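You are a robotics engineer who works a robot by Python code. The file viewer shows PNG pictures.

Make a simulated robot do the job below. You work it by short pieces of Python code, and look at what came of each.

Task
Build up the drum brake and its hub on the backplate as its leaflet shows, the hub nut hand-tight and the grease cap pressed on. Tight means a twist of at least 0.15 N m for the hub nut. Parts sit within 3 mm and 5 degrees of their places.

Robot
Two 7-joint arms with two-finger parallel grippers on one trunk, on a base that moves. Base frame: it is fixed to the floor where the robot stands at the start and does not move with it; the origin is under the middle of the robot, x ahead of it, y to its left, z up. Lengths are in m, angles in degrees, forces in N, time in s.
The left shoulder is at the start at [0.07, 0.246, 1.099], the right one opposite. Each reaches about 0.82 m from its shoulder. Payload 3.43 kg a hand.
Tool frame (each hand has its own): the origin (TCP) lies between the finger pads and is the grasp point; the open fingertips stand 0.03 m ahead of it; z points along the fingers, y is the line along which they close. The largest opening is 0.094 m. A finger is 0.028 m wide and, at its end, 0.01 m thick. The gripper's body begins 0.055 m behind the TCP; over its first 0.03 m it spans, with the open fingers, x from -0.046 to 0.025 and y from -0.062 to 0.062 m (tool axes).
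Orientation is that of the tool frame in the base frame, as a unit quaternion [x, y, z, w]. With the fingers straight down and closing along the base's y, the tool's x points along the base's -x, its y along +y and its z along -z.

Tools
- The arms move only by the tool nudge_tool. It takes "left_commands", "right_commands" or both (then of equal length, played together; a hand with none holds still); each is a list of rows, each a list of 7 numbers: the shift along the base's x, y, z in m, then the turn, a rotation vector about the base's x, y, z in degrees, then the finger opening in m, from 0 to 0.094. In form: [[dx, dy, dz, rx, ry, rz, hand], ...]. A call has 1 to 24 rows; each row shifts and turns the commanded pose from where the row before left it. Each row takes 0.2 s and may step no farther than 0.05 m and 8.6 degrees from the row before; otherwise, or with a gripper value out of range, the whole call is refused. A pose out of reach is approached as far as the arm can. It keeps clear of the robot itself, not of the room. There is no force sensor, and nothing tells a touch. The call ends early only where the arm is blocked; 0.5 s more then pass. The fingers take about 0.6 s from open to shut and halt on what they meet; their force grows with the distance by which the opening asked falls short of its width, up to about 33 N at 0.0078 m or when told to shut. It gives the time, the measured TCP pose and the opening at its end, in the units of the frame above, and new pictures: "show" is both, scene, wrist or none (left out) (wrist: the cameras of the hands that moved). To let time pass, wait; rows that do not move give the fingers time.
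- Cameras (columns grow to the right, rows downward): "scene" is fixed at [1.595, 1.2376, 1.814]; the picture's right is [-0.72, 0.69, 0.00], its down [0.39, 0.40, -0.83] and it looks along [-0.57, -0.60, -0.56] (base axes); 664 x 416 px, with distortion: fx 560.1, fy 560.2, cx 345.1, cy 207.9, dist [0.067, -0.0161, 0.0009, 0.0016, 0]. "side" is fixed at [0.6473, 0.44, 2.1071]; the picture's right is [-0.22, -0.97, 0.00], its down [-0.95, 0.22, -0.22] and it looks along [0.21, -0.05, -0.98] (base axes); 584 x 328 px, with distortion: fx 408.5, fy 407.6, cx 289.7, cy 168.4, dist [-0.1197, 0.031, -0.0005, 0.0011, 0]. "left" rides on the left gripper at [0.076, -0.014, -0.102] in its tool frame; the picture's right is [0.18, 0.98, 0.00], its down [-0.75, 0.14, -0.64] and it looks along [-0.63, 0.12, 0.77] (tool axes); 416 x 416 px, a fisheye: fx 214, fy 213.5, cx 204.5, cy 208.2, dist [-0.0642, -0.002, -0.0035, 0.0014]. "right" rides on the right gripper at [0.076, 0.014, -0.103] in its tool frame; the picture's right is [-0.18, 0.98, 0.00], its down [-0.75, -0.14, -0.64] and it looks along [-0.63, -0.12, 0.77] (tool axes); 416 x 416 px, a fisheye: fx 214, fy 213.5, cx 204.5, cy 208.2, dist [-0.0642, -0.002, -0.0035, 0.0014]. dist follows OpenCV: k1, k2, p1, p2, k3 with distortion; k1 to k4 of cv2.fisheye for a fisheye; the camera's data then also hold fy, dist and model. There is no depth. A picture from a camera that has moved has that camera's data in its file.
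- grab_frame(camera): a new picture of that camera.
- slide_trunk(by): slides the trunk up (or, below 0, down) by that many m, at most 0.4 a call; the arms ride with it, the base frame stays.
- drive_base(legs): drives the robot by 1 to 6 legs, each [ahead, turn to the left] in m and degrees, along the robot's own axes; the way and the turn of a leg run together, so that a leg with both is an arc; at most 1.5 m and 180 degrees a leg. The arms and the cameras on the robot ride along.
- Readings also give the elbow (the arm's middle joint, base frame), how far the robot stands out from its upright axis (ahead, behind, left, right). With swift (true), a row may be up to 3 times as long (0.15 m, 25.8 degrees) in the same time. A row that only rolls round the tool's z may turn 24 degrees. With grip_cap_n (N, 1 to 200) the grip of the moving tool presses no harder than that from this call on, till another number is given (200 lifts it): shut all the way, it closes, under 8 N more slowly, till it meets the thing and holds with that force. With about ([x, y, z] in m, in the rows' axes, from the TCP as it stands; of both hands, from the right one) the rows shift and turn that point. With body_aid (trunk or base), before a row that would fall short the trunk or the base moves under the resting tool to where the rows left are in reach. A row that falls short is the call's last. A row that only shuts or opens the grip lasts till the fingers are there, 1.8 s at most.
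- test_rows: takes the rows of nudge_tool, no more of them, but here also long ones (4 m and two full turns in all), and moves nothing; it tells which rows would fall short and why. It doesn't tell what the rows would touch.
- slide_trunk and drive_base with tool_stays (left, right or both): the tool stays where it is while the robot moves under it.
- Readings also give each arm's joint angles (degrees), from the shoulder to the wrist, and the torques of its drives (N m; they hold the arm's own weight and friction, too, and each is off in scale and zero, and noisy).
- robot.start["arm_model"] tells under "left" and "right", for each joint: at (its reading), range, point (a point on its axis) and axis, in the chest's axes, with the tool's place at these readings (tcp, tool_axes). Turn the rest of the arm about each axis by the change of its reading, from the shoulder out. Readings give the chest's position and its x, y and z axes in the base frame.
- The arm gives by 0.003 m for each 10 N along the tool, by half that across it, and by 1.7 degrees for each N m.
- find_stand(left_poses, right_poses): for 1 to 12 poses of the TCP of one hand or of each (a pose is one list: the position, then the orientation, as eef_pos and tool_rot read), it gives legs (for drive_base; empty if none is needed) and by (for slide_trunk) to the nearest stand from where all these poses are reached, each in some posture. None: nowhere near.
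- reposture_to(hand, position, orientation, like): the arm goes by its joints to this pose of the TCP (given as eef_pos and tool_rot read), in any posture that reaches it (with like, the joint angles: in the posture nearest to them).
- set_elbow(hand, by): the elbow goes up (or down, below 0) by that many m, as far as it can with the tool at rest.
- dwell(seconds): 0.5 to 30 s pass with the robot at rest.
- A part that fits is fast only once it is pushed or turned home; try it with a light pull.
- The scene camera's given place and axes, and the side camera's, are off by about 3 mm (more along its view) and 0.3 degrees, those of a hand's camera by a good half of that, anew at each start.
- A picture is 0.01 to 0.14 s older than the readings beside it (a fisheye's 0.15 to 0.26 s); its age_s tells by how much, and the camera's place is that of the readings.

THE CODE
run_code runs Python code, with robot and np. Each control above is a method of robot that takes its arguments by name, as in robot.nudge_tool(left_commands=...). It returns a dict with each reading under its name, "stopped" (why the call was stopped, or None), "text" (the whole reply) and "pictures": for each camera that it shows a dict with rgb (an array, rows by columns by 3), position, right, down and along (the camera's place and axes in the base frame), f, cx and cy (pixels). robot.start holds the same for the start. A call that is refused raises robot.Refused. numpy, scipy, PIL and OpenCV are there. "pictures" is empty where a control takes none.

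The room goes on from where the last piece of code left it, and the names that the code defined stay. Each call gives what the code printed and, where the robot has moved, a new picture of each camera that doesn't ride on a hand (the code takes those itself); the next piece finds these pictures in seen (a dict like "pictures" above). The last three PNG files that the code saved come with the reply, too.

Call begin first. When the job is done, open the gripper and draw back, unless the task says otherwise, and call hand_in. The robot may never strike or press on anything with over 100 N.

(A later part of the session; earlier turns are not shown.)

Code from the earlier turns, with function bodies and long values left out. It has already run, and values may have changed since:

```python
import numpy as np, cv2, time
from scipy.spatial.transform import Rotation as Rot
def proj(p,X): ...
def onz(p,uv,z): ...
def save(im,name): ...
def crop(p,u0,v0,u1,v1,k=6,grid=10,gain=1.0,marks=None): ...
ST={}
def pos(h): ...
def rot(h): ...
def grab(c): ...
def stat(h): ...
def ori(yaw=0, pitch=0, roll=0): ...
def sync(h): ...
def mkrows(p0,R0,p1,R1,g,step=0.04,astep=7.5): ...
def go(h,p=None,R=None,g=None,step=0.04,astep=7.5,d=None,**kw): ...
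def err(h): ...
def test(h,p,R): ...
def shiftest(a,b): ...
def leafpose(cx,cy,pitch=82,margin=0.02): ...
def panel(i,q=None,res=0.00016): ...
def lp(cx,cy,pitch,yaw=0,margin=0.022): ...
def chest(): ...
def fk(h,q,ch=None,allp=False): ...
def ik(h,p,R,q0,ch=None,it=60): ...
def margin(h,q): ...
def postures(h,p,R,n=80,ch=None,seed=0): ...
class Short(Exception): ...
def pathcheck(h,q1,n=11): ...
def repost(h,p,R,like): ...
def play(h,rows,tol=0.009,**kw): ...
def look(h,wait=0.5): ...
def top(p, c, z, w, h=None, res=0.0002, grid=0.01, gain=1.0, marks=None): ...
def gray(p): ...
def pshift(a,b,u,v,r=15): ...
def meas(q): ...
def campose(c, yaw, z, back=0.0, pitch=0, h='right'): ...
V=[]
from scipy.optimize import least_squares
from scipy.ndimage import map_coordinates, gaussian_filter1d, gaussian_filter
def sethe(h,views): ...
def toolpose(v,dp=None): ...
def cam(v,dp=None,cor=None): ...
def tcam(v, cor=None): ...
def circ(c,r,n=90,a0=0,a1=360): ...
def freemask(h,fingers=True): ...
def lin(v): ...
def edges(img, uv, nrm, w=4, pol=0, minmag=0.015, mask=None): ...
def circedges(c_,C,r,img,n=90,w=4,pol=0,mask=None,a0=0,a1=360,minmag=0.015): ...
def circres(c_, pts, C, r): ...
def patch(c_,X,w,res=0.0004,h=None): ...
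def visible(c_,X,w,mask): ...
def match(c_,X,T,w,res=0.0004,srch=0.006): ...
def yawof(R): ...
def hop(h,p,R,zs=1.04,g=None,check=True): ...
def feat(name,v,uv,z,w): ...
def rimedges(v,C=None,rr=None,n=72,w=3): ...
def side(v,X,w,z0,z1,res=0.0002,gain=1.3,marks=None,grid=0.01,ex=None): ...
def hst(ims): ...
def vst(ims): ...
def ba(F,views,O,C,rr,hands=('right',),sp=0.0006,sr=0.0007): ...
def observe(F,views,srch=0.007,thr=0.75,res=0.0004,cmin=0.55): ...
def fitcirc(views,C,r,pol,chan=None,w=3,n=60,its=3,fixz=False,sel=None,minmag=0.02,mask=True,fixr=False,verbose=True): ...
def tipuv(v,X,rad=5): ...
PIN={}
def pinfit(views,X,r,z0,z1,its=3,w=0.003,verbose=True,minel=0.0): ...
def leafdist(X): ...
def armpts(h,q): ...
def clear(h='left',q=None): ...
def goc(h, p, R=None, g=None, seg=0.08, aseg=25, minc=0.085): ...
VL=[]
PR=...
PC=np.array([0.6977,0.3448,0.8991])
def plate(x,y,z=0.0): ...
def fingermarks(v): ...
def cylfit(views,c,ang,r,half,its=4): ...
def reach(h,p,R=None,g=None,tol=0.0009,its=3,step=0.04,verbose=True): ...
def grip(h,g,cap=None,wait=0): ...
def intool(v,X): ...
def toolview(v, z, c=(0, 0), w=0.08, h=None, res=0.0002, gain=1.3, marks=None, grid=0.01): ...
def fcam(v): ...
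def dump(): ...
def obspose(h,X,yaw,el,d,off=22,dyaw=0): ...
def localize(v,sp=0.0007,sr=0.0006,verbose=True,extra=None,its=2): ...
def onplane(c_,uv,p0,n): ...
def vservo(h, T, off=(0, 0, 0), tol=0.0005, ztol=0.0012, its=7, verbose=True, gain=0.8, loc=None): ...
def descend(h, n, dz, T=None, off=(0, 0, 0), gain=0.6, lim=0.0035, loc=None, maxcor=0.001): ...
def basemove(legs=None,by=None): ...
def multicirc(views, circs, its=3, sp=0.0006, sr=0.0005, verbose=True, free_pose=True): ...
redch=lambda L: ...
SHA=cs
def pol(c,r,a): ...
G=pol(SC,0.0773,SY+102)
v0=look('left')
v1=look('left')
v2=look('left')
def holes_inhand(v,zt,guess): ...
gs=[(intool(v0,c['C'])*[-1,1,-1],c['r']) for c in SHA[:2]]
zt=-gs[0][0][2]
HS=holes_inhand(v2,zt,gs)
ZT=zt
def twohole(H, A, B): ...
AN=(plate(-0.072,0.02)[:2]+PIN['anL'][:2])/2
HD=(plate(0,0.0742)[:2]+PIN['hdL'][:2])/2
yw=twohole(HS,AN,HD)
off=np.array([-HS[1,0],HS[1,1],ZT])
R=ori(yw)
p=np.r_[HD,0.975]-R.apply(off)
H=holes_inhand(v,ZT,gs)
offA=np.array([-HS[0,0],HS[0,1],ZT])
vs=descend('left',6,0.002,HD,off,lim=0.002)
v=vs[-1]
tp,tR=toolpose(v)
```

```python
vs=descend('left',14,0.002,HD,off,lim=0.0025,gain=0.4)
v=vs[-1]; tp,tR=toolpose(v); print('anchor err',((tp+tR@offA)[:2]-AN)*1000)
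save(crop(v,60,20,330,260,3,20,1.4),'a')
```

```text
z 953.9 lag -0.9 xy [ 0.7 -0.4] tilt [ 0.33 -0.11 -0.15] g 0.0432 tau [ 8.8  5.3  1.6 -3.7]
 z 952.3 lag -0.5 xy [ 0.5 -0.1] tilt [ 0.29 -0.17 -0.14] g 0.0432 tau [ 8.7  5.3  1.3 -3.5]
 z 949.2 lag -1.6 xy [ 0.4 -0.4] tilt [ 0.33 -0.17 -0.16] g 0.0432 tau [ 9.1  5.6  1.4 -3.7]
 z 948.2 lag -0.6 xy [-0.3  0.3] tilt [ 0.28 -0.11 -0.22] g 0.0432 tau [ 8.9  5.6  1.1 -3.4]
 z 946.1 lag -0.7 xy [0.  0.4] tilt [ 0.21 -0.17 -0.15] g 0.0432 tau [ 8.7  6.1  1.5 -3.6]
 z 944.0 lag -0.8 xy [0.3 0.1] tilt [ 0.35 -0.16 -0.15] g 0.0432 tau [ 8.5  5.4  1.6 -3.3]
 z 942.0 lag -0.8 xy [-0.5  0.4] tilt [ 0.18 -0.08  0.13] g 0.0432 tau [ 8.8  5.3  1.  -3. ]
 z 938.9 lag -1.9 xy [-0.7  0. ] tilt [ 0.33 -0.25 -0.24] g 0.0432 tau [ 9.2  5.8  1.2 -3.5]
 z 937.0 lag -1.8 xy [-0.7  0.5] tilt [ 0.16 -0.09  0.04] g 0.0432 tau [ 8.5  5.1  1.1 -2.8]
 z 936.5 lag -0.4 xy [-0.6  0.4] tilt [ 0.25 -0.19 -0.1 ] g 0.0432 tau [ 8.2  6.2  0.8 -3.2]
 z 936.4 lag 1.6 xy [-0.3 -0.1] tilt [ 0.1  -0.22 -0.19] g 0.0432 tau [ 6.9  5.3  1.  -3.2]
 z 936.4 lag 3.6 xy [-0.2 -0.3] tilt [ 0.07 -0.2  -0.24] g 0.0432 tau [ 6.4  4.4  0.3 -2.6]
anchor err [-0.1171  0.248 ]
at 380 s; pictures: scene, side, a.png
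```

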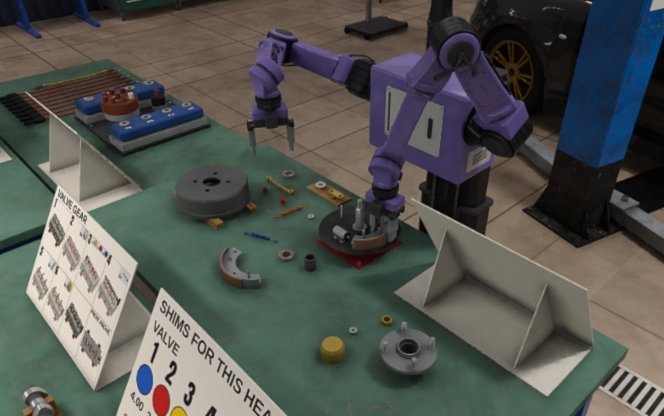

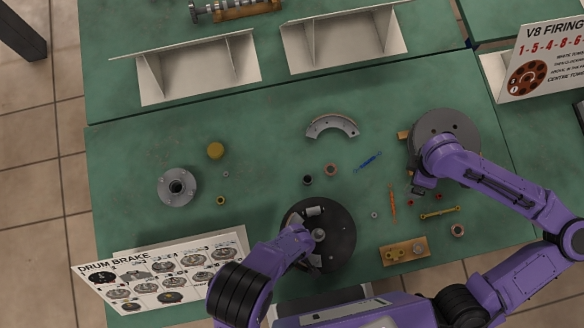

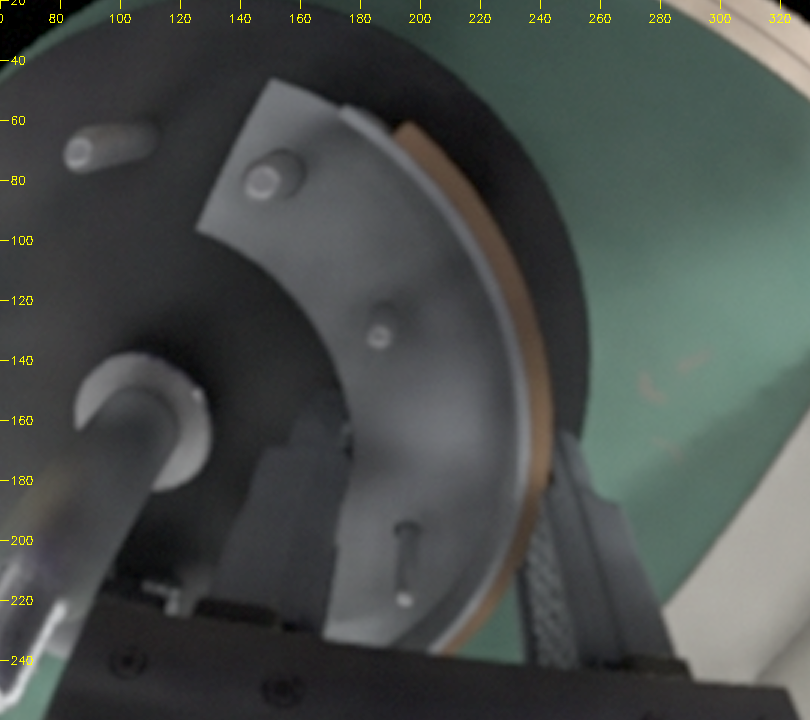

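```python
go('left',d=[0,0,0.003]); grip('left',0.058); go('left',d=[0,0,0.10]); 
VS=[]
for yaw,z,back,pit in [(0,1.05,0.03,0),(-60,1.05,0.04,0),(-120,1.05,0.04,0)]:
    p,R=campose((0.70,0.40),yaw,z,back,pit,'left'); goc('left',p,R,0.094); VS.append(look('left')); localize(VS[-1])
cs=multicirc(VS,[dict(name='inner',C=plate(0,0,0.018),r=0.057,pol=1,a0=40,a1=160,n=50),
  dict(name='outer',C=plate(0,0,0.032),r=0.099,pol=-1,chan=lambda L:L[...,0]-L[...,2],a0=50,a1=150,n=50,sel='far',w=3)],free_pose=False)
save(hst([top(cam(v),(0.70,0.385),0.9172,0.14,0.21,res=0.0004,gain=1.3) for v in VS]),'a')
```

```text
loc left [ 0.97 -0.11  0.26] sd [0.2  0.15 0.21] n 136 0 mad 0.1
loc left [-0.46  0.06  1.01] sd [0.16 0.15 0.2 ] n 154 0 mad 0.09
loc left [0.28 1.02 0.5 ] sd [0.16 0.16 0.2 ] n 151 0 mad 0.1
inner [698.01 345.36 917.48] r 56.17 [50, 50, 50]
outer [698.09 344.57 932.12] r 99.44 [50, 50, 50]
mad 0.10685292607346943
at 391 s; pictures: scene, side, a.png
```

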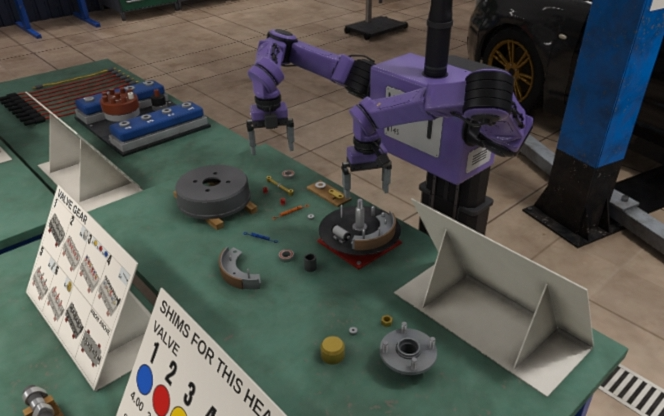

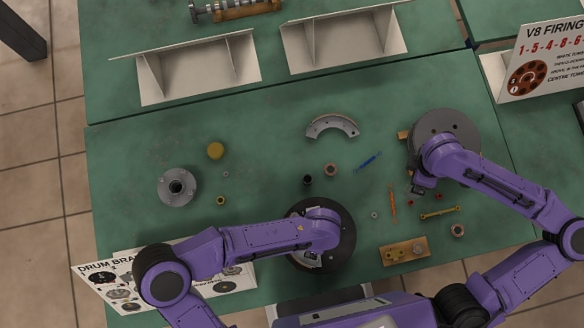

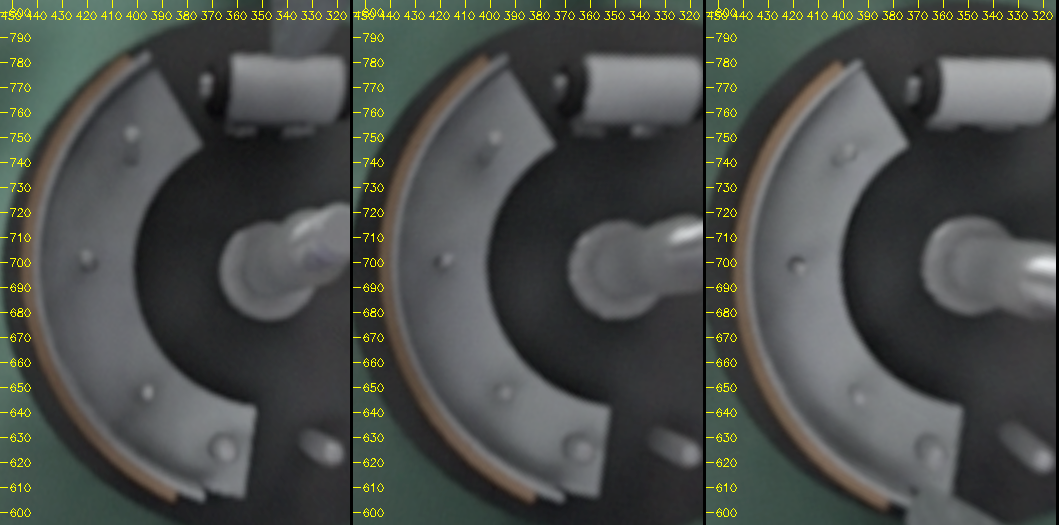

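```python
goc('left',[0.75,0.45,1.12],ori(-70)); goc('left',[0.82,0.54,1.20],ori(-60)); print(clear())
go('right',[0.92,0.15,1.05],ori(45))
SB=[]
for c,yaw,z,back,pit in [((1.02,0.21),0,0.96,0.09,0),((1.02,0.21),50,0.95,0.06,0),((1.02,0.20),90,0.95,0.06,0),((1.02,0.21),150,0.95,0.03,0)]:
    p,R=campose(c,yaw,z,back,pit,'right')
    t=test('right',p,R)
    if 'every' not in t: print(c,yaw,t); continue
    go('right',p,R); SB.append(look('right')); print(yaw,p,err('right')[0],SB[-1]['J'])
save(hst([top(cam(v),(1.015,0.21),0.8663,0.19,0.11,res=0.00045,gain=1.2) for v in SB]),'a')
```

```text
(0.168, 0.196)
0 [1.006 0.196 0.96 ] [-0.6  0.7  1. ] [100.4, 20.3, 61.6, 62.1, -43.3, -87.4, 61.4]
50 [1.041  0.2133 0.95  ] [-1.41 -0.36  1.7 ] [91.9, 11.0, 71.4, 42.3, -46.2, -95.2, 8.1]
90 [1.034 0.216 0.95 ] [-2. -2.  1.] [90.9, 13.3, 74.9, 46.6, -50.0, -96.0, -29.0]
150 [0.9872 0.2451 0.95  ] [-0.26 -0.32  1.7 ] [88.7, 20.1, 82.5, 65.4, -57.5, -99.0, -74.7]
at 408 s; pictures: scene, side, a.png
```

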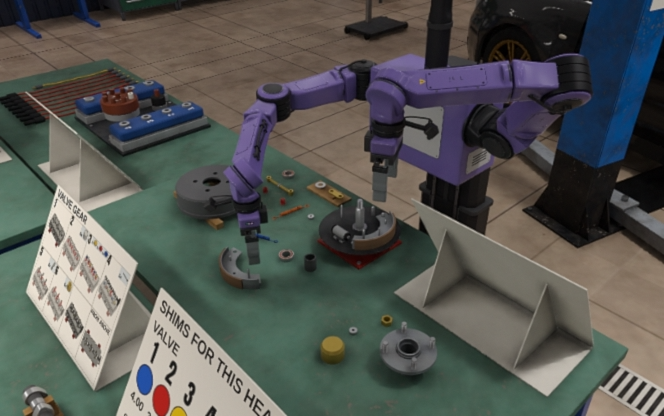

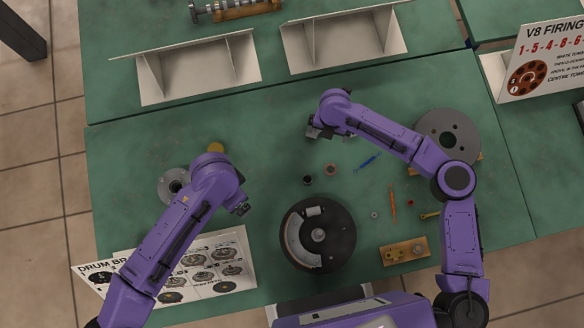

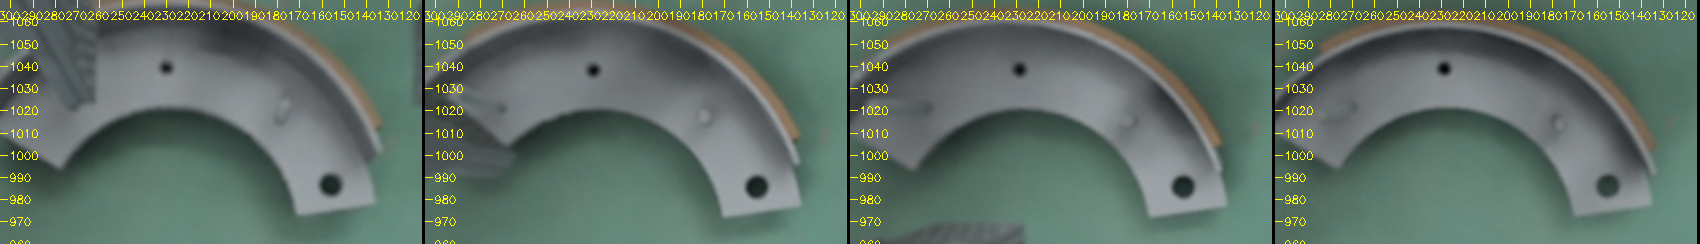

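```python
SHB=multicirc(SB,[dict(name='anchor',C=np.array([0.986,0.1555,0.8663]),r=0.0052,pol=1,chan=redch),dict(name='hd',C=np.array([1.0385,0.229,0.8663]),r=0.0027,pol=1,chan=redch,w=2),
  dict(name='inner',C=np.array([0.964,0.2275,0.866]),r=0.057,pol=1,chan=redch,a0=-75,a1=50,n=50,sel='far')])
a,b=SHB[0]['C'],SHB[1]['C']; print(np.linalg.norm((a-b)[:2]))
SY=np.degrees(np.arctan2(*(a-b)[:2][::-1]))-np.degrees(np.arctan2(0.0542,-0.072)); SY=(SY+180)%360-180
SC=b[:2]-Rot.from_euler('z',SY,degrees=True).apply([0,-0.0742,0])[:2]; print(SY,SC)
G=pol(SC,0.0773,SY-102); R=ori(SY-12); print(G,test('right',[*G,0.885],R))
go('right',[*G,0.95],R,0.066); reach('right',[*G,0.925]); v=look('right')
save(top(cam(v),(1.015,0.21),0.8663,0.17,0.12,res=0.0003,gain=1.2,marks=[G,a[:2],b[:2]]),'a')
```

```text
anchor [985.96 155.39 866.04] r 5.01 [24, 24, 24, 24]
hd [1038.79  229.27  865.66] r 2.53 [24, 24, 24, 24]
inner [963.91 227.56 865.15] r 57.36 [50, 44, 23, 17]
mad 0.08460274459057884
0.09082398416553254
91.40732381573082 [0.9646 0.2274]
[1.0406 0.2132] every row is in reach
right at [1.0399 0.2141 0.9246] err [-0.7  0.9 -0.4] grip 0.066
at 413 s; pictures: scene, side, a.png
```

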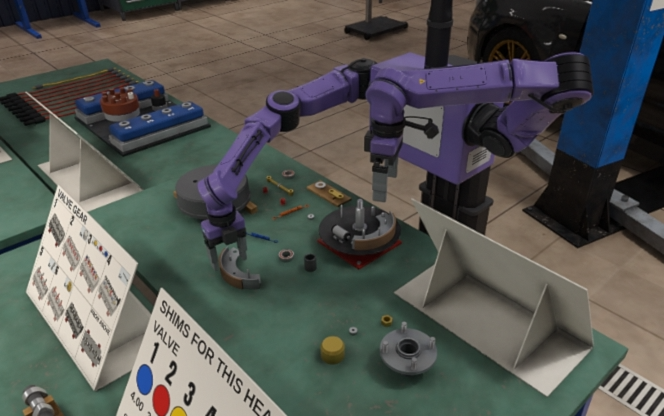

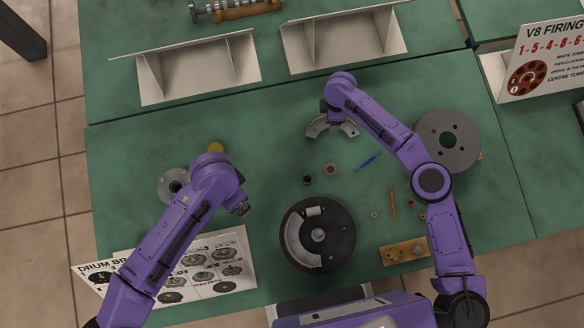

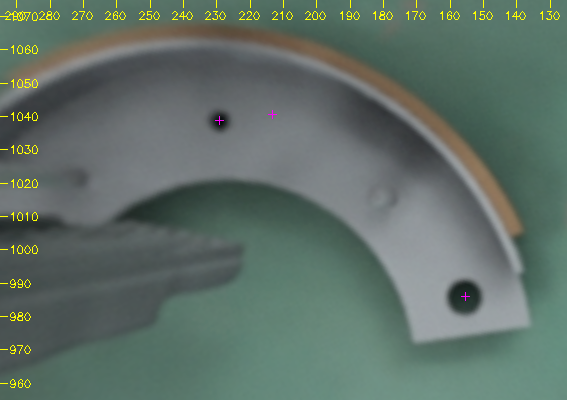

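```python
go('right',[*G,0.886]); reach('right',[*G,0.8858]); stat('right')
v0=look('right'); print(grip('right',0.0)); v1=look('right'); print(pos('right'))
go('right',d=[-0.005,0,0.03]); v2=look('right'); print(v2['grip'],err('right'))
gs=[(intool(v0,c['C'])*[-1,1,-1],c['r']) for c in SHB[:2]]; zt=0.019; print(gs)
for v in (v0,v1,v2):
    H=holes_inhand(v,zt,gs); print(np.round(H[:,:3]*1000,2).ravel(),H[:,3:].ravel(),np.linalg.norm(H[0,:2]-H[1,:2]))
save(hst([toolview(v,zt,(0.025,0.012),w=0.10,h=0.16,res=0.0004) for v in (v0,v1,v2)]),'a')
```

```text
right at [1.0403 0.2127 0.8854] err [-0.3 -0.5 -0.4] grip 0.066
right [1.0403 0.2127 0.8854] rv [ 0.2  0.2 79.6] grip 0.066 J [83.5, 7.1, 72.8, 34.1, -52.1, -89.2, -27.3] stopped None
0.044
[1.0401 0.2127 0.8855]
0.044 (array([-0.27,  0.37,  2.65]), array([ 0.1 ,  0.23, -0.12]))
[(array([-0.0661,  0.043 , -0.0198]), np.float64(0.005008586913346107)), (array([ 0.0161,  0.0042, -0.0199]), np.float64(0.0025315168784706588))]
[-66.36  43.04   5.32  16.3    4.19   2.79] [32.      0.0479 32.      0.1204] 0.09133473988137278
[-66.11  43.37   5.3   16.49   4.26   2.89] [32.      0.0385 32.      0.0688] 0.09139059212862422
[-65.98  43.39   5.44  16.31   4.28   3.39] [32.      0.0668 28.      0.1024] 0.09111352009569619
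at 420 s; pictures: scene, side, a.png
```

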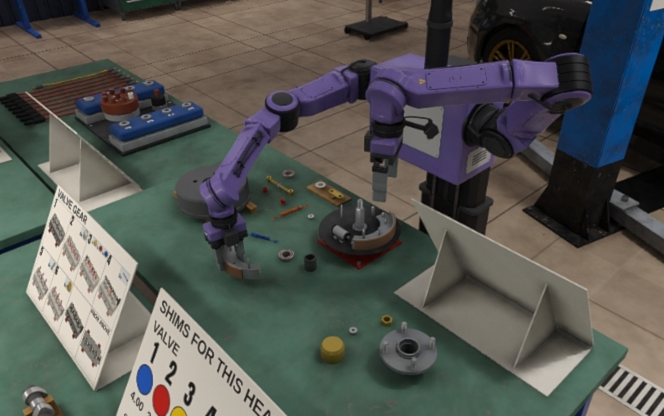

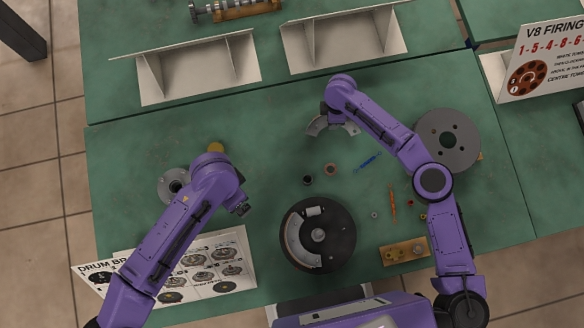

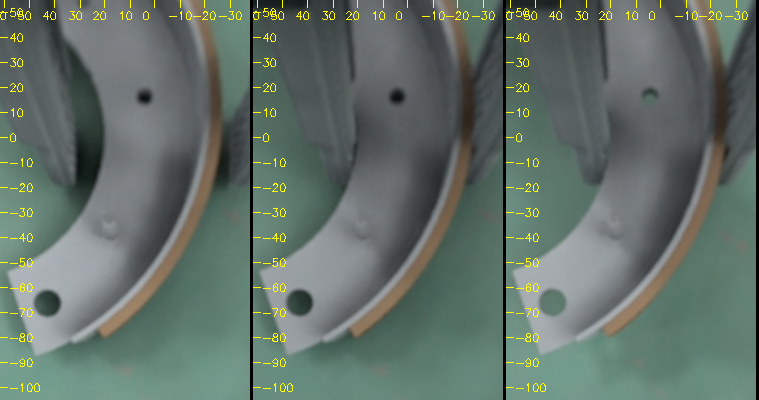

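```python
def inhand_scale(v,gs,zt,D):
    for it in range(3):
        H=holes_inhand(v,zt,gs); d=np.linalg.norm(H[0,:2]-H[1,:2]); hc=zt+fcam(v)['position'][2]
        zt=zt+hc*(D/d-1); gs=[(h[:2],h[2]) for h in H]
    H=holes_inhand(v,zt,gs); return H,zt
HS,ZT=inhand_scale(v1,gs,0.019,0.0902); print(HS,ZT)
AN=(plate(-0.072,-0.02)[:2]+PIN['anR'][:2])/2; HD=(plate(0,-0.0742)[:2]+PIN['hdR'][:2])/2
yw=twohole(HS,AN,HD); print(yw,AN,HD)
off=np.array([-HS[1,0],HS[1,1],ZT]); offA=np.array([-HS[0,0],HS[0,1],ZT]); R=ori(yw)
p=np.r_[HD,0.975]-R.apply(off)
go('right',[0.98,0.20,1.0]); go('right',[0.88,0.19,1.07]); go('right',[0.80,0.20,1.07],R); print(test('right',p,R))
go('right',[p[0],p[1],1.06],R); go('right',p); stat('right')
v=look('right'); localize(v); H,z=inhand_scale(v,[(h[:2],h[2]) for h in HS],ZT,0.0902); print(H,z)
v=vservo('right',np.r_[HD,0.949],off,tol=0.0004)
tp,tR=toolpose(v); print('anchor err',((tp+tR@offA)[:2]-AN)*1000)
save(crop(v,100,0,380,260,3,20,1.3),'a')
```

```text
[[-0.0663  0.043   0.0052 32.      0.0385]
 [ 0.0153  0.0044  0.0028 32.      0.0688]] 0.017408448952647256
-12.38753942177678 [0.6255 0.3257] [0.6968 0.2706]
every row is in reach
right [0.6753 0.2676 0.9939] rv [  0.1   0.  -12.3] grip 0.0439 J [131.0, 29.9, 54.3, 138.8, -55.0, -66.9, 122.8] stopped None
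loc right [ 0.41  0.4  -1.49] sd [0.25 0.21 0.72] n 60 0 mad 0.23
[[-0.0659  0.0431  0.0052 32.      0.054 ]
 [ 0.0155  0.0044  0.0032 32.      0.0755]] 0.017632872979085376
servo 5 err mm [-0.13 -0.09  0.79] tcp [0.6808 0.2694 0.9672] rot [0.33 0.01 0.06]
anchor err [-0.2458 -0.126 ]
at 437 s; pictures: scene, side, a.png
```

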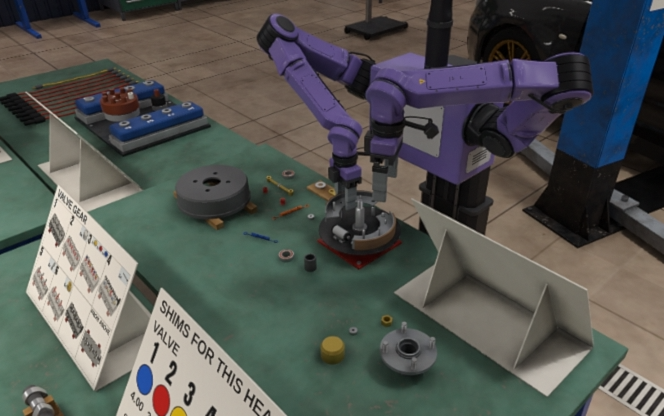

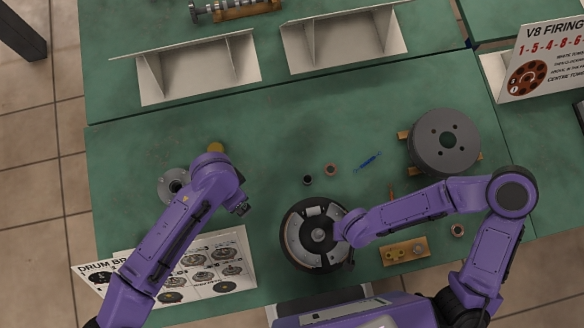

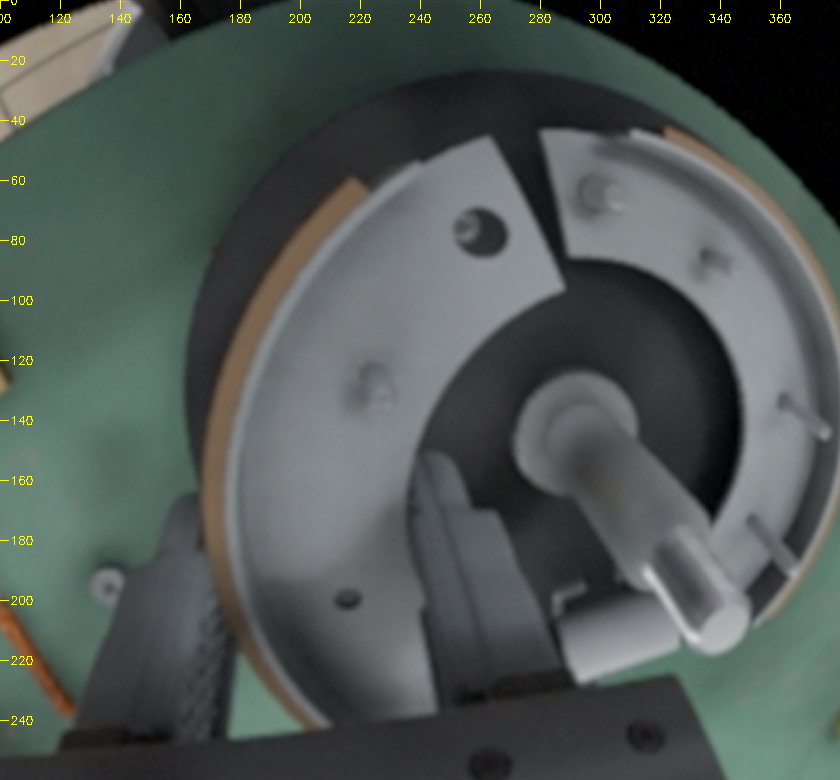

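```python
lib15=r'''
LM=[]
def rimedges(v,C=None,rr=None,n=72,w=3):
    C=PC if C is None else C; rr=PR if rr is None else rr
    c_=cam(v); L=lin(v); e=circedges(c_,C,rr,L[...,1],n,w,1,freemask(v['hand']),minmag=0.015)
    if len(e)==0: return e
    X=onz(c_,e,C[2]); nout=X[:,:2]-C[:2]; nout/=np.linalg.norm(nout,axis=1)[:,None]
    ok=((c_['position'][:2]-X[:,:2])*nout).sum(1)<-0.003
    dn=proj(c_,X+np.c_[nout,0*nout[:,0]]*0.002)-e; dn/=np.linalg.norm(dn,axis=1)[:,None]
    smp=lambda P_:np.stack([map_coordinates(L[...,k],[P_[:,1],P_[:,0]],order=1,mode='nearest') for k in range(3)],-1)
    o=smp(e+dn*3); i=smp(e-dn*3)
    ok&=(o[:,1]>o[:,0]*1.15)&(np.abs(i[:,0]-i[:,2])<0.25*i[:,2]+0.01)&(i[:,1]<i[:,0]*1.15)
    return e[ok]
def lmedges(v,c,w):
    c_=cam(v); L=lin(v); img=c['chan'](L) if c.get('chan') else L.mean(2)
    e=circedges(c_,c['C'],c['r'],img,c.get('n',40),w,c['pol'],freemask(v['hand']),c.get('a0',0),c.get('a1',360),c.get('minmag',0.03))
    if c.get('sel') and len(e):
        X=onz(c_,e,c['C'][2]); no=X[:,:2]-c['C'][:2]; no/=np.linalg.norm(no,axis=1)[:,None]
        d=c_['position']-X; d/=np.linalg.norm(d,axis=1)[:,None]; kk=(d[:,:2]*no).sum(1)
        e=e[kk<0.05] if c['sel']=='far' else e[kk>-0.05]
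    return e
def localize(v,sp=0.0007,sr=0.0006,verbose=True,its=2):
    v['dp']=np.zeros(6)
    for it in range(its):
        E=[(rimedges(v,n=180,w=3 if it==0 else 2),PC,PR)]+[(lmedges(v,c,3 if it==0 else 2),c['C'],c['r']) for c in LM]
        E=[e for e in E if len(e[0])>2]
        def fun(x):
            c_=cam(v,x); r=[circres(c_,e,C_,r_)/0.3 for e,C_,r_ in E]
            r=np.concatenate(r) if r else np.zeros(0)
            r=np.sign(r)*np.sqrt(np.log1p(r*r))*0.6
            return np.r_[x/np.array([sp]*3+[sr]*3),r]
        s=least_squares(fun,v['dp'],x_scale=1e-3); v['dp']=s.x
    sd_=np.sqrt(np.diag(np.linalg.pinv(s.jac.T@s.jac))); v['E']=E
    if verbose: print('loc',v['hand'],np.round(s.x[:3]*1000,2),'sd',np.round(sd_[:3]*1000,2),'n',[len(e[0]) for e in E],'res',[np.round(np.median(circres(cam(v),*e)),2) for e in E])
    return toolpose(v)
'''
open('lib15.py','w').write(lib15); exec(lib15)
Cc,rc=fitcirc(V+VL,[0.698,0.345,0.9069],0.0203,-1,sel='far')
LM[:]=[dict(C=cs[0]['C'],r=cs[0]['r'],pol=1,a0=40,a1=165,n=60),dict(C=Cc,r=rc,pol=-1,sel='far',n=30)]
localize(v); localize(VS[0]); localize(VS[2])
v=vservo('right',np.r_[HD,0.9475],off,tol=0.0004)
vs=descend('right',5,0.002,HD,off,lim=0.002)
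v=vs[-1]; tp,tR=toolpose(v); print('anchor err',((tp+tR@offA)[:2]-AN)*1000)
save(hst([crop(q,190,50,280,220,4,20,1.5) for q in (vs[0],vs[-3],vs[-1])]),'a')
```

```text
circle [697.94 344.81 907.59] r 20.31 mad 0.16 [47, 25, 34, 39, 57, 23, 22, 42, 44, 26, 47, 41, 48, 27, 37, 54, 25, 41, 42]
loc right [ 0.61  0.57 -0.69] sd [0.11 0.1  0.19] n [42, 58, 6] res [np.float64(0.01), np.float64(-0.04), np.float64(-0.07)]
loc left [ 1.06 -0.15  0.28] sd [0.14 0.12 0.18] n [129, 60, 13] res [np.float64(0.01), np.float64(-0.02), np.float64(0.09)]
loc left [0.23 1.12 0.54] sd [0.13 0.11 0.18] n [144, 60, 12] res [np.float64(0.01), np.float64(0.07), np.float64(0.05)]
servo 2 err mm [ 0.03 -0.29 -0.15] tcp [0.681  0.2692 0.9648] rot [0.28 0.03 0.15]
 z 962.8 lag 0.1 xy [-1.2 -0.5] tilt [ 0.27 -0.06  0.16] g 0.0439 tau [ 9.8  0.8  5.5 -1.9]
 z 960.8 lag 0.1 xy [0.2 0.3] tilt [0.16 0.01 0.09] g 0.0439 tau [ 9.6  1.3  5.3 -1.6]
 z 958.9 lag 0.2 xy [-0.3 -0.5] tilt [ 0.27 -0.04  0.1 ] g 0.0439 tau [ 9.5  1.3  5.3 -1.6]
 z 957.1 lag 0.4 xy [0.4 0.1] tilt [ 0.25 -0.03  0.07] g 0.0439 tau [ 9.5  1.   5.  -1.4]
 z 955.1 lag 0.4 xy [0.2 0.8] tilt [0.34 0.04 0.13] g 0.0439 tau [ 9.7  0.9  5.2 -1.4]
anchor err [-0.0266  0.6381]
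at 446 s; pictures: scene, side, a.png
```

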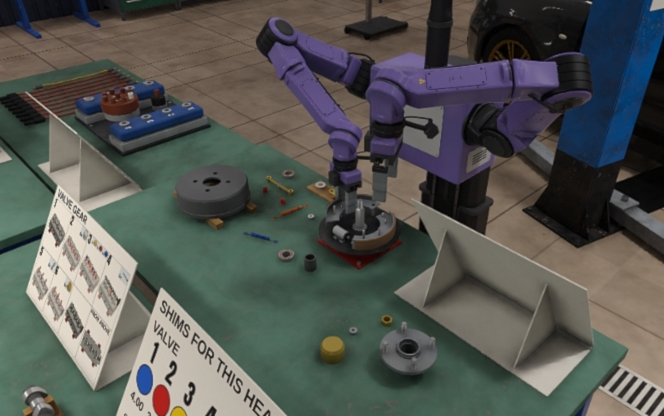

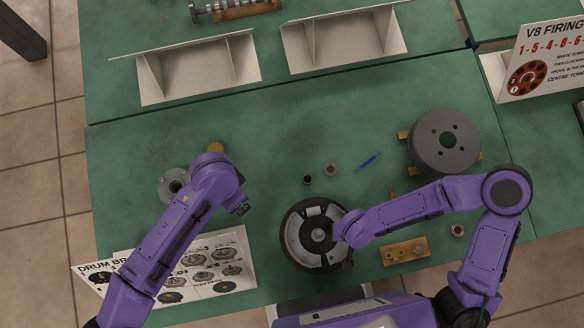

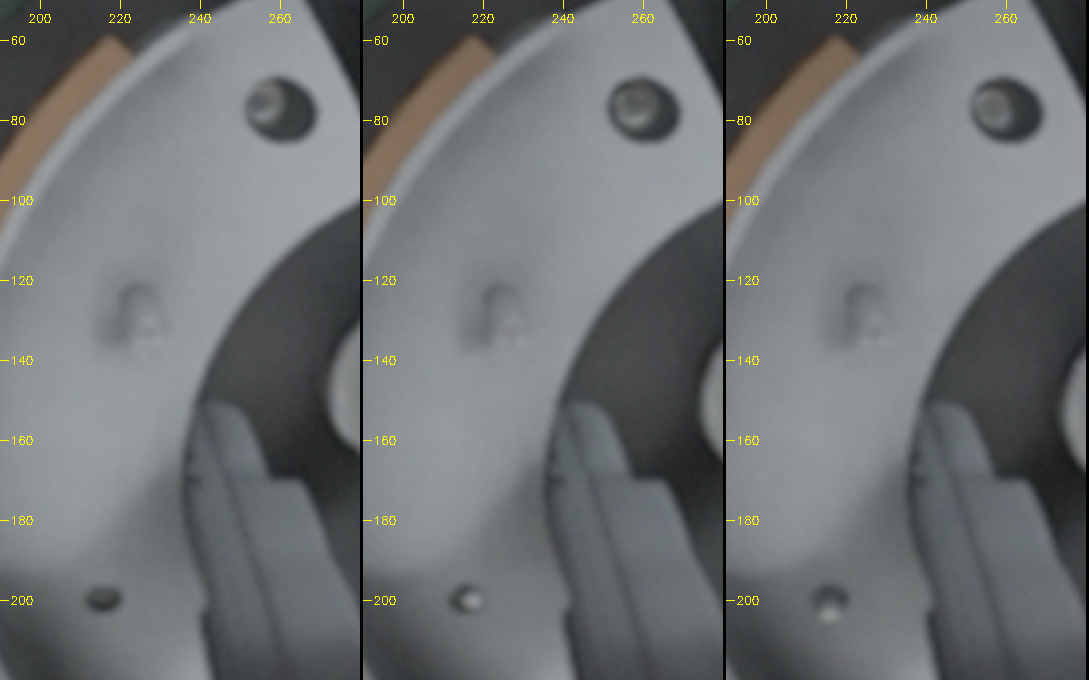

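```python
vs=descend('right',14,0.002,HD,off,lim=0.0035,gain=0.4)
v=vs[-1]; tp,tR=toolpose(v); print('anchor err',((tp+tR@offA)[:2]-AN)*1000,'web z',(tp+tR@off)[2])
save(crop(v,120,10,400,260,3,20,1.3),'a')
```

```text
z 953.4 lag 0.2 xy [0.4 1. ] tilt [ 0.18 -0.01  0.14] g 0.0439 tau [ 9.7  0.7  5.5 -1.2]
 z 951.3 lag 0.1 xy [-0.1  0.1] tilt [0.32 0.01 0.12] g 0.0439 tau [10.   1.2  5.7 -1.2]
 z 949.6 lag 0.4 xy [-0.   0.1] tilt [0.27 0.01 0.08] g 0.0439 tau [10.1  0.8  5.3 -1.3]
 z 946.7 lag -0.5 xy [-0.3 -0.6] tilt [ 0.22 -0.02  0.14] g 0.0439 tau [ 9.8  0.8  5.  -1.1]
 z 944.6 lag -0.6 xy [-0.1 -0.6] tilt [ 0.31 -0.    0.06] g 0.0439 tau [ 9.7  1.1  5.5 -1. ]
 z 942.9 lag -0.3 xy [0.6 0.1] tilt [0.3  0.1  0.16] g 0.0439 tau [10.1  1.2  5.3 -1.6]
 z 941.0 lag -0.2 xy [ 0.2 -0.6] tilt [0.27 0.01 0.1 ] g 0.0439 tau [10.   0.6  5.3 -1.2]
 z 939.2 lag 0.0 xy [ 0.7 -0. ] tilt [ 0.29 -0.02  0.21] g 0.0439 tau [10.1  1.3  5.2 -1.2]
 z 936.5 lag -0.7 xy [ 0.3 -0.6] tilt [ 0.25 -0.01  0.17] g 0.0439 tau [ 9.8  1.2  5.3 -1. ]
 z 935.3 lag 0.1 xy [-0.1 -0.1] tilt [0.42 0.   0.15] g 0.0439 tau [ 9.5  0.9  4.6 -0.8]
 z 935.1 lag 1.9 xy [-0.1 -0.1] tilt [ 0.69 -0.08  0.13] g 0.0439 tau [ 8.1  0.6  4.3 -0.9]
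 z 935.1 lag 3.9 xy [-0.1 -0.1] tilt [0.81 0.01 0.09] g 0.0439 tau [ 7.3 -0.3  4.1 -0.5]
anchor err [-0.254  -0.1656] web z 0.917693871688916
at 460 s; pictures: scene, side, a.png
```

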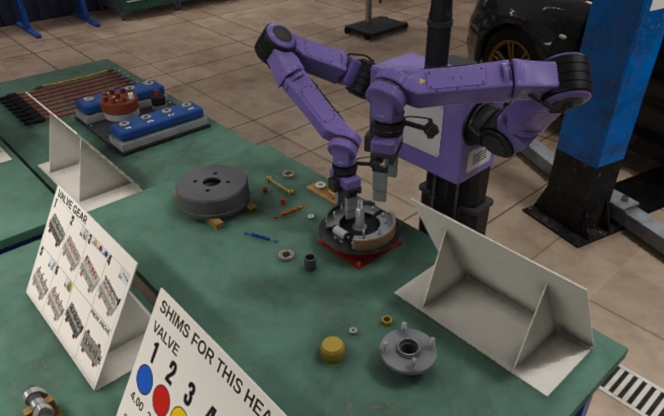

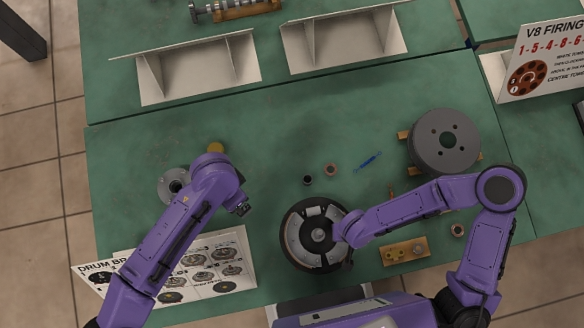

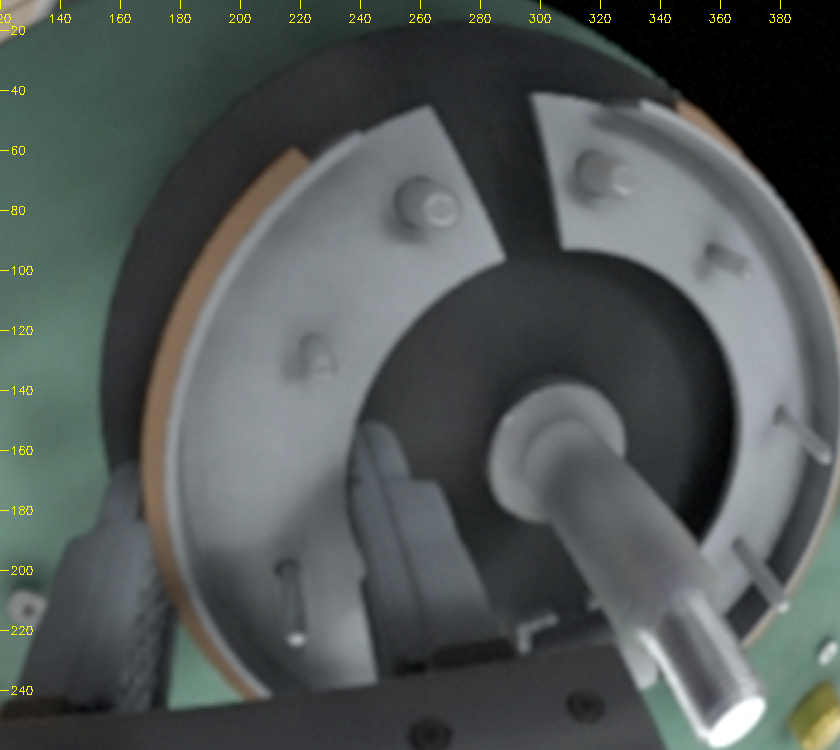

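```python
go('right',d=[0,0,0.0035]); grip('right',0.058); go('right',d=[0,0,0.11]); 
VT=[]
for c,yaw,z,back,pit in [((0.70,0.345),0,1.05,0.05,0),((0.72,0.345),50,1.05,0.07,0),((0.72,0.345),95,1.05,0.10,0),((0.72,0.345),150,1.05,0.06,0),((0.72,0.345),190,1.05,0.08,0)]:
    p,R=campose(c,yaw,z,back,pit,'right'); go('right',p,R,0.094); VT.append(look('right')); localize(VT[-1])
for p,yaw,pit in [((0.72,0.33,1.04),125,40),((0.70,0.32,1.04),90,55),((0.73,0.33,1.04),65,50)]:
    R=ori(yaw,pit); t=test('right',p,R)
    if 'every' not in t: print(p,yaw,t); continue
    go('right',p,R); VT.append(look('right')); localize(VT[-1])
POST={'tL':plate(0.042,0.058),'tR':plate(0.042,-0.058),'sL':plate(-0.05,0.05),'sR':plate(-0.05,-0.05)}
save(vst([hst([side(v,POST[k],0.02,0.91,0.955,0.00017,gain=1.0) for v in VT]) for k in POST]),'a')
```

```text
loc right [ 0.06  1.21 -0.13] sd [0.14 0.13 0.22] n [85, 60, 14] res [np.float64(-0.06), np.float64(0.05), np.float64(0.04)]
loc right [-0.31  0.84  0.94] sd [0.14 0.14 0.17] n [123, 60, 14] res [np.float64(-0.07), np.float64(0.13), np.float64(-0.14)]
loc right [0.1  0.61 0.1 ] sd [0.14 0.14 0.22] n [109, 37, 11] res [np.float64(-0.05), np.float64(0.22), np.float64(-0.04)]
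loc right [ 0.1  -0.02  0.49] sd [0.14 0.14 0.23] n [72, 60, 12] res [np.float64(-0.01), np.float64(0.05), np.float64(0.09)]
loc right [-0.56 -0.68  0.88] sd [0.14 0.13 0.24] n [90, 60, 11] res [np.float64(-0.02), np.float64(0.07), np.float64(0.06)]
loc right [-1.61  0.19  0.  ] sd [0.16 0.23 0.19] n [41, 51, 11] res [np.float64(-0.13), np.float64(0.12), np.float64(-0.07)]
loc right [-0.18  0.22 -0.21] sd [0.17 0.36 0.16] n [37, 44, 10] res [np.float64(-0.21), np.float64(0.07), np.float64(-0.09)]
(0.73, 0.33, 1.04) 65 right hand would fall short: row 1 (row 1: joint 4 at its end (1 is at the shoulder); short by 0.019 m and 17.0 degrees; the last pose is in reach with the trunk moved by -0.15 m; with body_aid the robot looks for a place from which the rows are in reach)
at 479 s; pictures: scene, side, a.png
```

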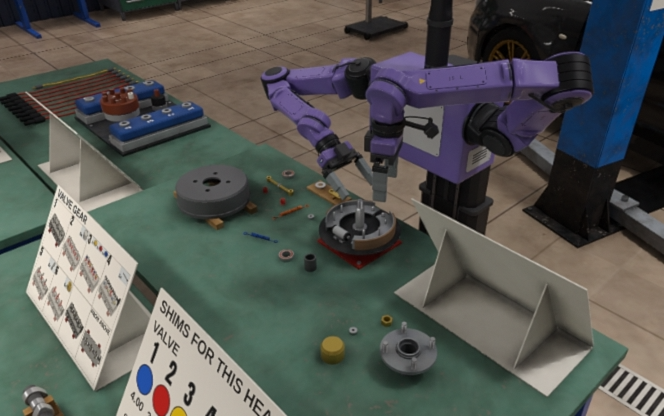

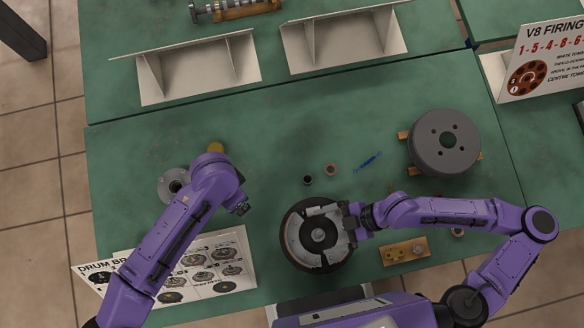

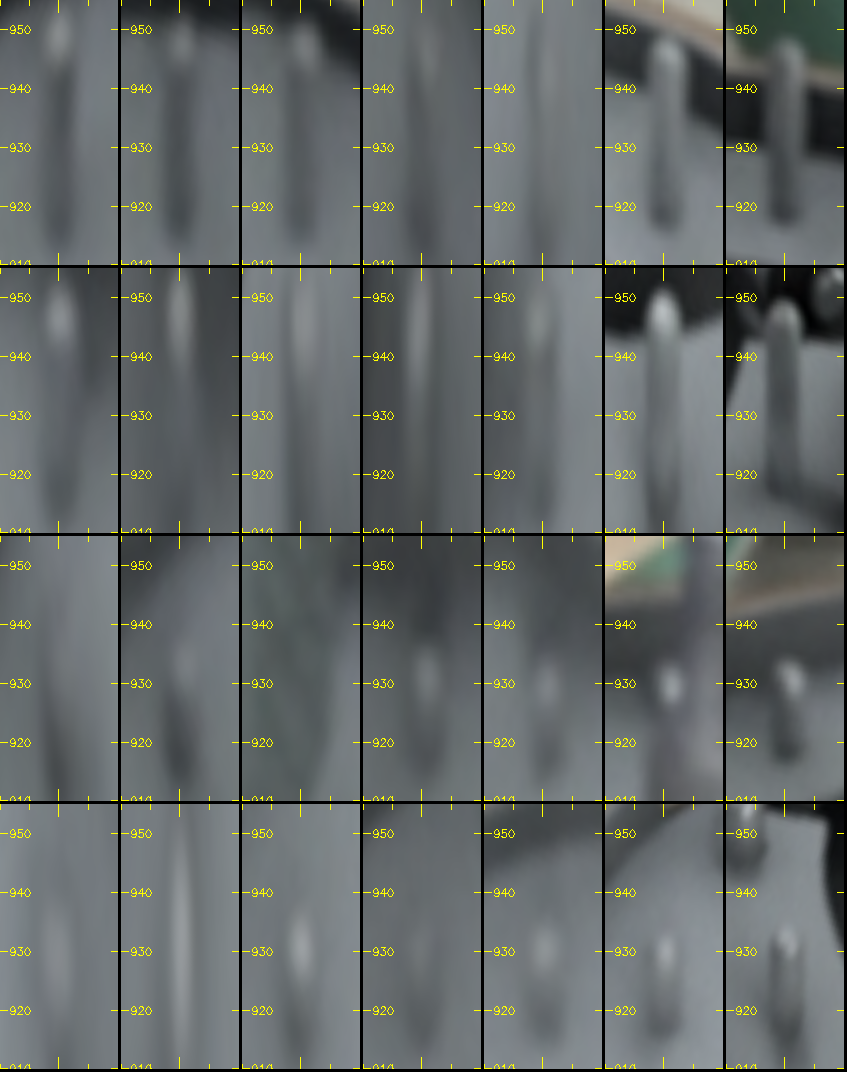

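```python
c2=multicirc(VT[:5],[dict(name='innerR',C=plate(0,0,0.0185),r=0.0562,pol=1,a0=-162,a1=-40,n=50)],free_pose=False)
LM.append(dict(C=c2[0]['C'],r=c2[0]['r'],pol=1,a0=-165,a1=-40,n=60))
PP={}
for k,z in [('tL',(0.922,0.942)),('tR',(0.922,0.942)),('sL',(0.919,0.927)),('sR',(0.919,0.927))]:
    PP[k]=pinfit(VT+VS,POST[k],0.0028,*z,w=0.0015); print(k,(PP[k]-POST[k][:2])*1000)
go('right',[0.70,0.20,1.08],ori(90)); go('right',[0.69,0.0,1.02])
WB=[]
for p,yaw,pit in [((0.74,-0.045,0.96),10,0),((0.70,0.0,0.93),60,0),((0.665,0.03,0.92),90,0),((0.678,-0.0245,0.92),90,0)]:
    R=ori(yaw,pit); t=test('right',p,R)
    if 'every' not in t: print(p,yaw,t); continue
    go('right',p,R); WB.append(look('right'))
save(vst([top(cam(v),(0.678,-0.045),0.863,0.15,0.035,res=0.00014,gain=1.2) for v in WB]),'a')
```

```text
innerR [697.86 344.85 917.02] r 56.4 [50, 50, 50, 50, 50]
mad 0.06848471577691274
pin [740.87 402.68] res [-0.1  0.1  0.2  0.5 -0.1 -0.2  0.  -0.2 -0.1  0.3] dia 6.35
tL [0.1899 0.5715]
pin [738.94 285.87] res [ 0.7 -0.2  0.1  0.3  0.   0.   0.6  0.5  0.1] dia 5.4
tR [ 0.0289 -0.253 ]
pin [648.86 395.55] res [ 0.3 -0.   0.  -0.2 -0.2  0.1  0.1  0.1] dia 6.2
sL [0.2932 0.0456]
pin [646.89 296.82] res [ 0.1 -0.2  0.6  0.5 -0.   0.  -0.3  0.  -0.5] dia 6.1
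sR [-0.1556  1.3098]
TEXT ['right hand out of reach, approached as far as the arm can: row 3 (row 3: joint 4 at its end (1 is at the shoulder); short by 0.022 m and 0.0 degrees)']
STOPPED None (array([  6.3, 122.5,  39.6]), array([-0.16,  0.32, -0.08]))
right [0.6963 0.1225 1.0596] rv [ 0.1  0.4 89.9] grip 0.0938 J [99.7, 77.5, 92.8, 143.9, -39.0, -117.8, 16.4] stopped None
Traceback (most recent call last):
  File "code56", line 7, in <module>
    go('right',[0.70,0.20,1.08],ori(90)); go('right',[0.69,0.0,1.02])
                                          ~~^^^^^^^^^^^^^^^^^^^^^^^^^
Short
at 483 s; pictures: scene, side
```

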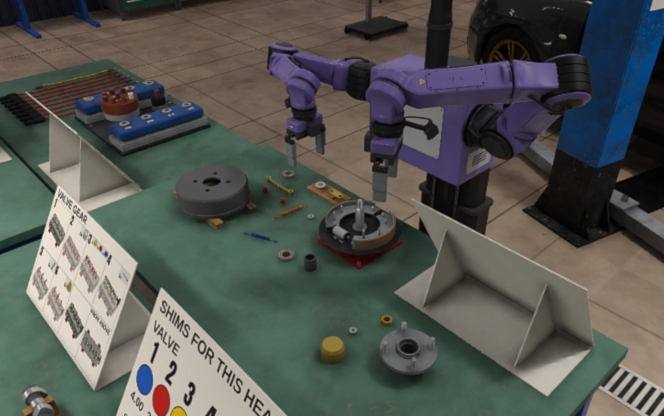

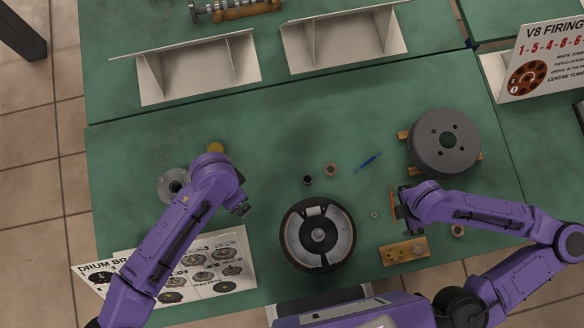

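```python
src=open('lib5.py').read().replace("if r['stopped']: sync(h)","if r['stopped'] or extra: sync(h)").replace("LOG=[]","LOG=globals().get('LOG',[])"); open('lib5.py','w').write(src); exec(src)
sync('right'); goc('left',[0.86,0.52,1.22]); basemove([[-0.12,0]]); stat('left'); print(clear())
go('right',[0.68,0.0,1.02])
WB=[]
for p,yaw,pit in [((0.73,-0.045,0.97),10,0),((0.70,0.0,0.93),60,0),((0.665,0.03,0.92),90,0),((0.678,-0.0245,0.92),90,0)]:
    R=ori(yaw,pit); t=test('right',p,R)
    if 'every' not in t: print(p,yaw,t); continue
    go('right',p,R); WB.append(look('right'))
save(vst([top(cam(v),(0.678,-0.045),0.863,0.15,0.035,res=0.00014,gain=1.2) for v in WB]),'a')
```

```text
None [0.2655, 0.3575, -0.3] [0.2658, 0.3524, 1.1942] [0.54, 0.272, 0.456, 0.585] []
left [0.7441 0.5192 1.22  ] rv [  0.1   0.  -60. ] grip 0.094 J [151.3, 30.9, 46.5, 95.1, -9.0, -103.8, 14.7] stopped None
(0.174, 0.217)
at 496 s; pictures: scene, side, a.png
```

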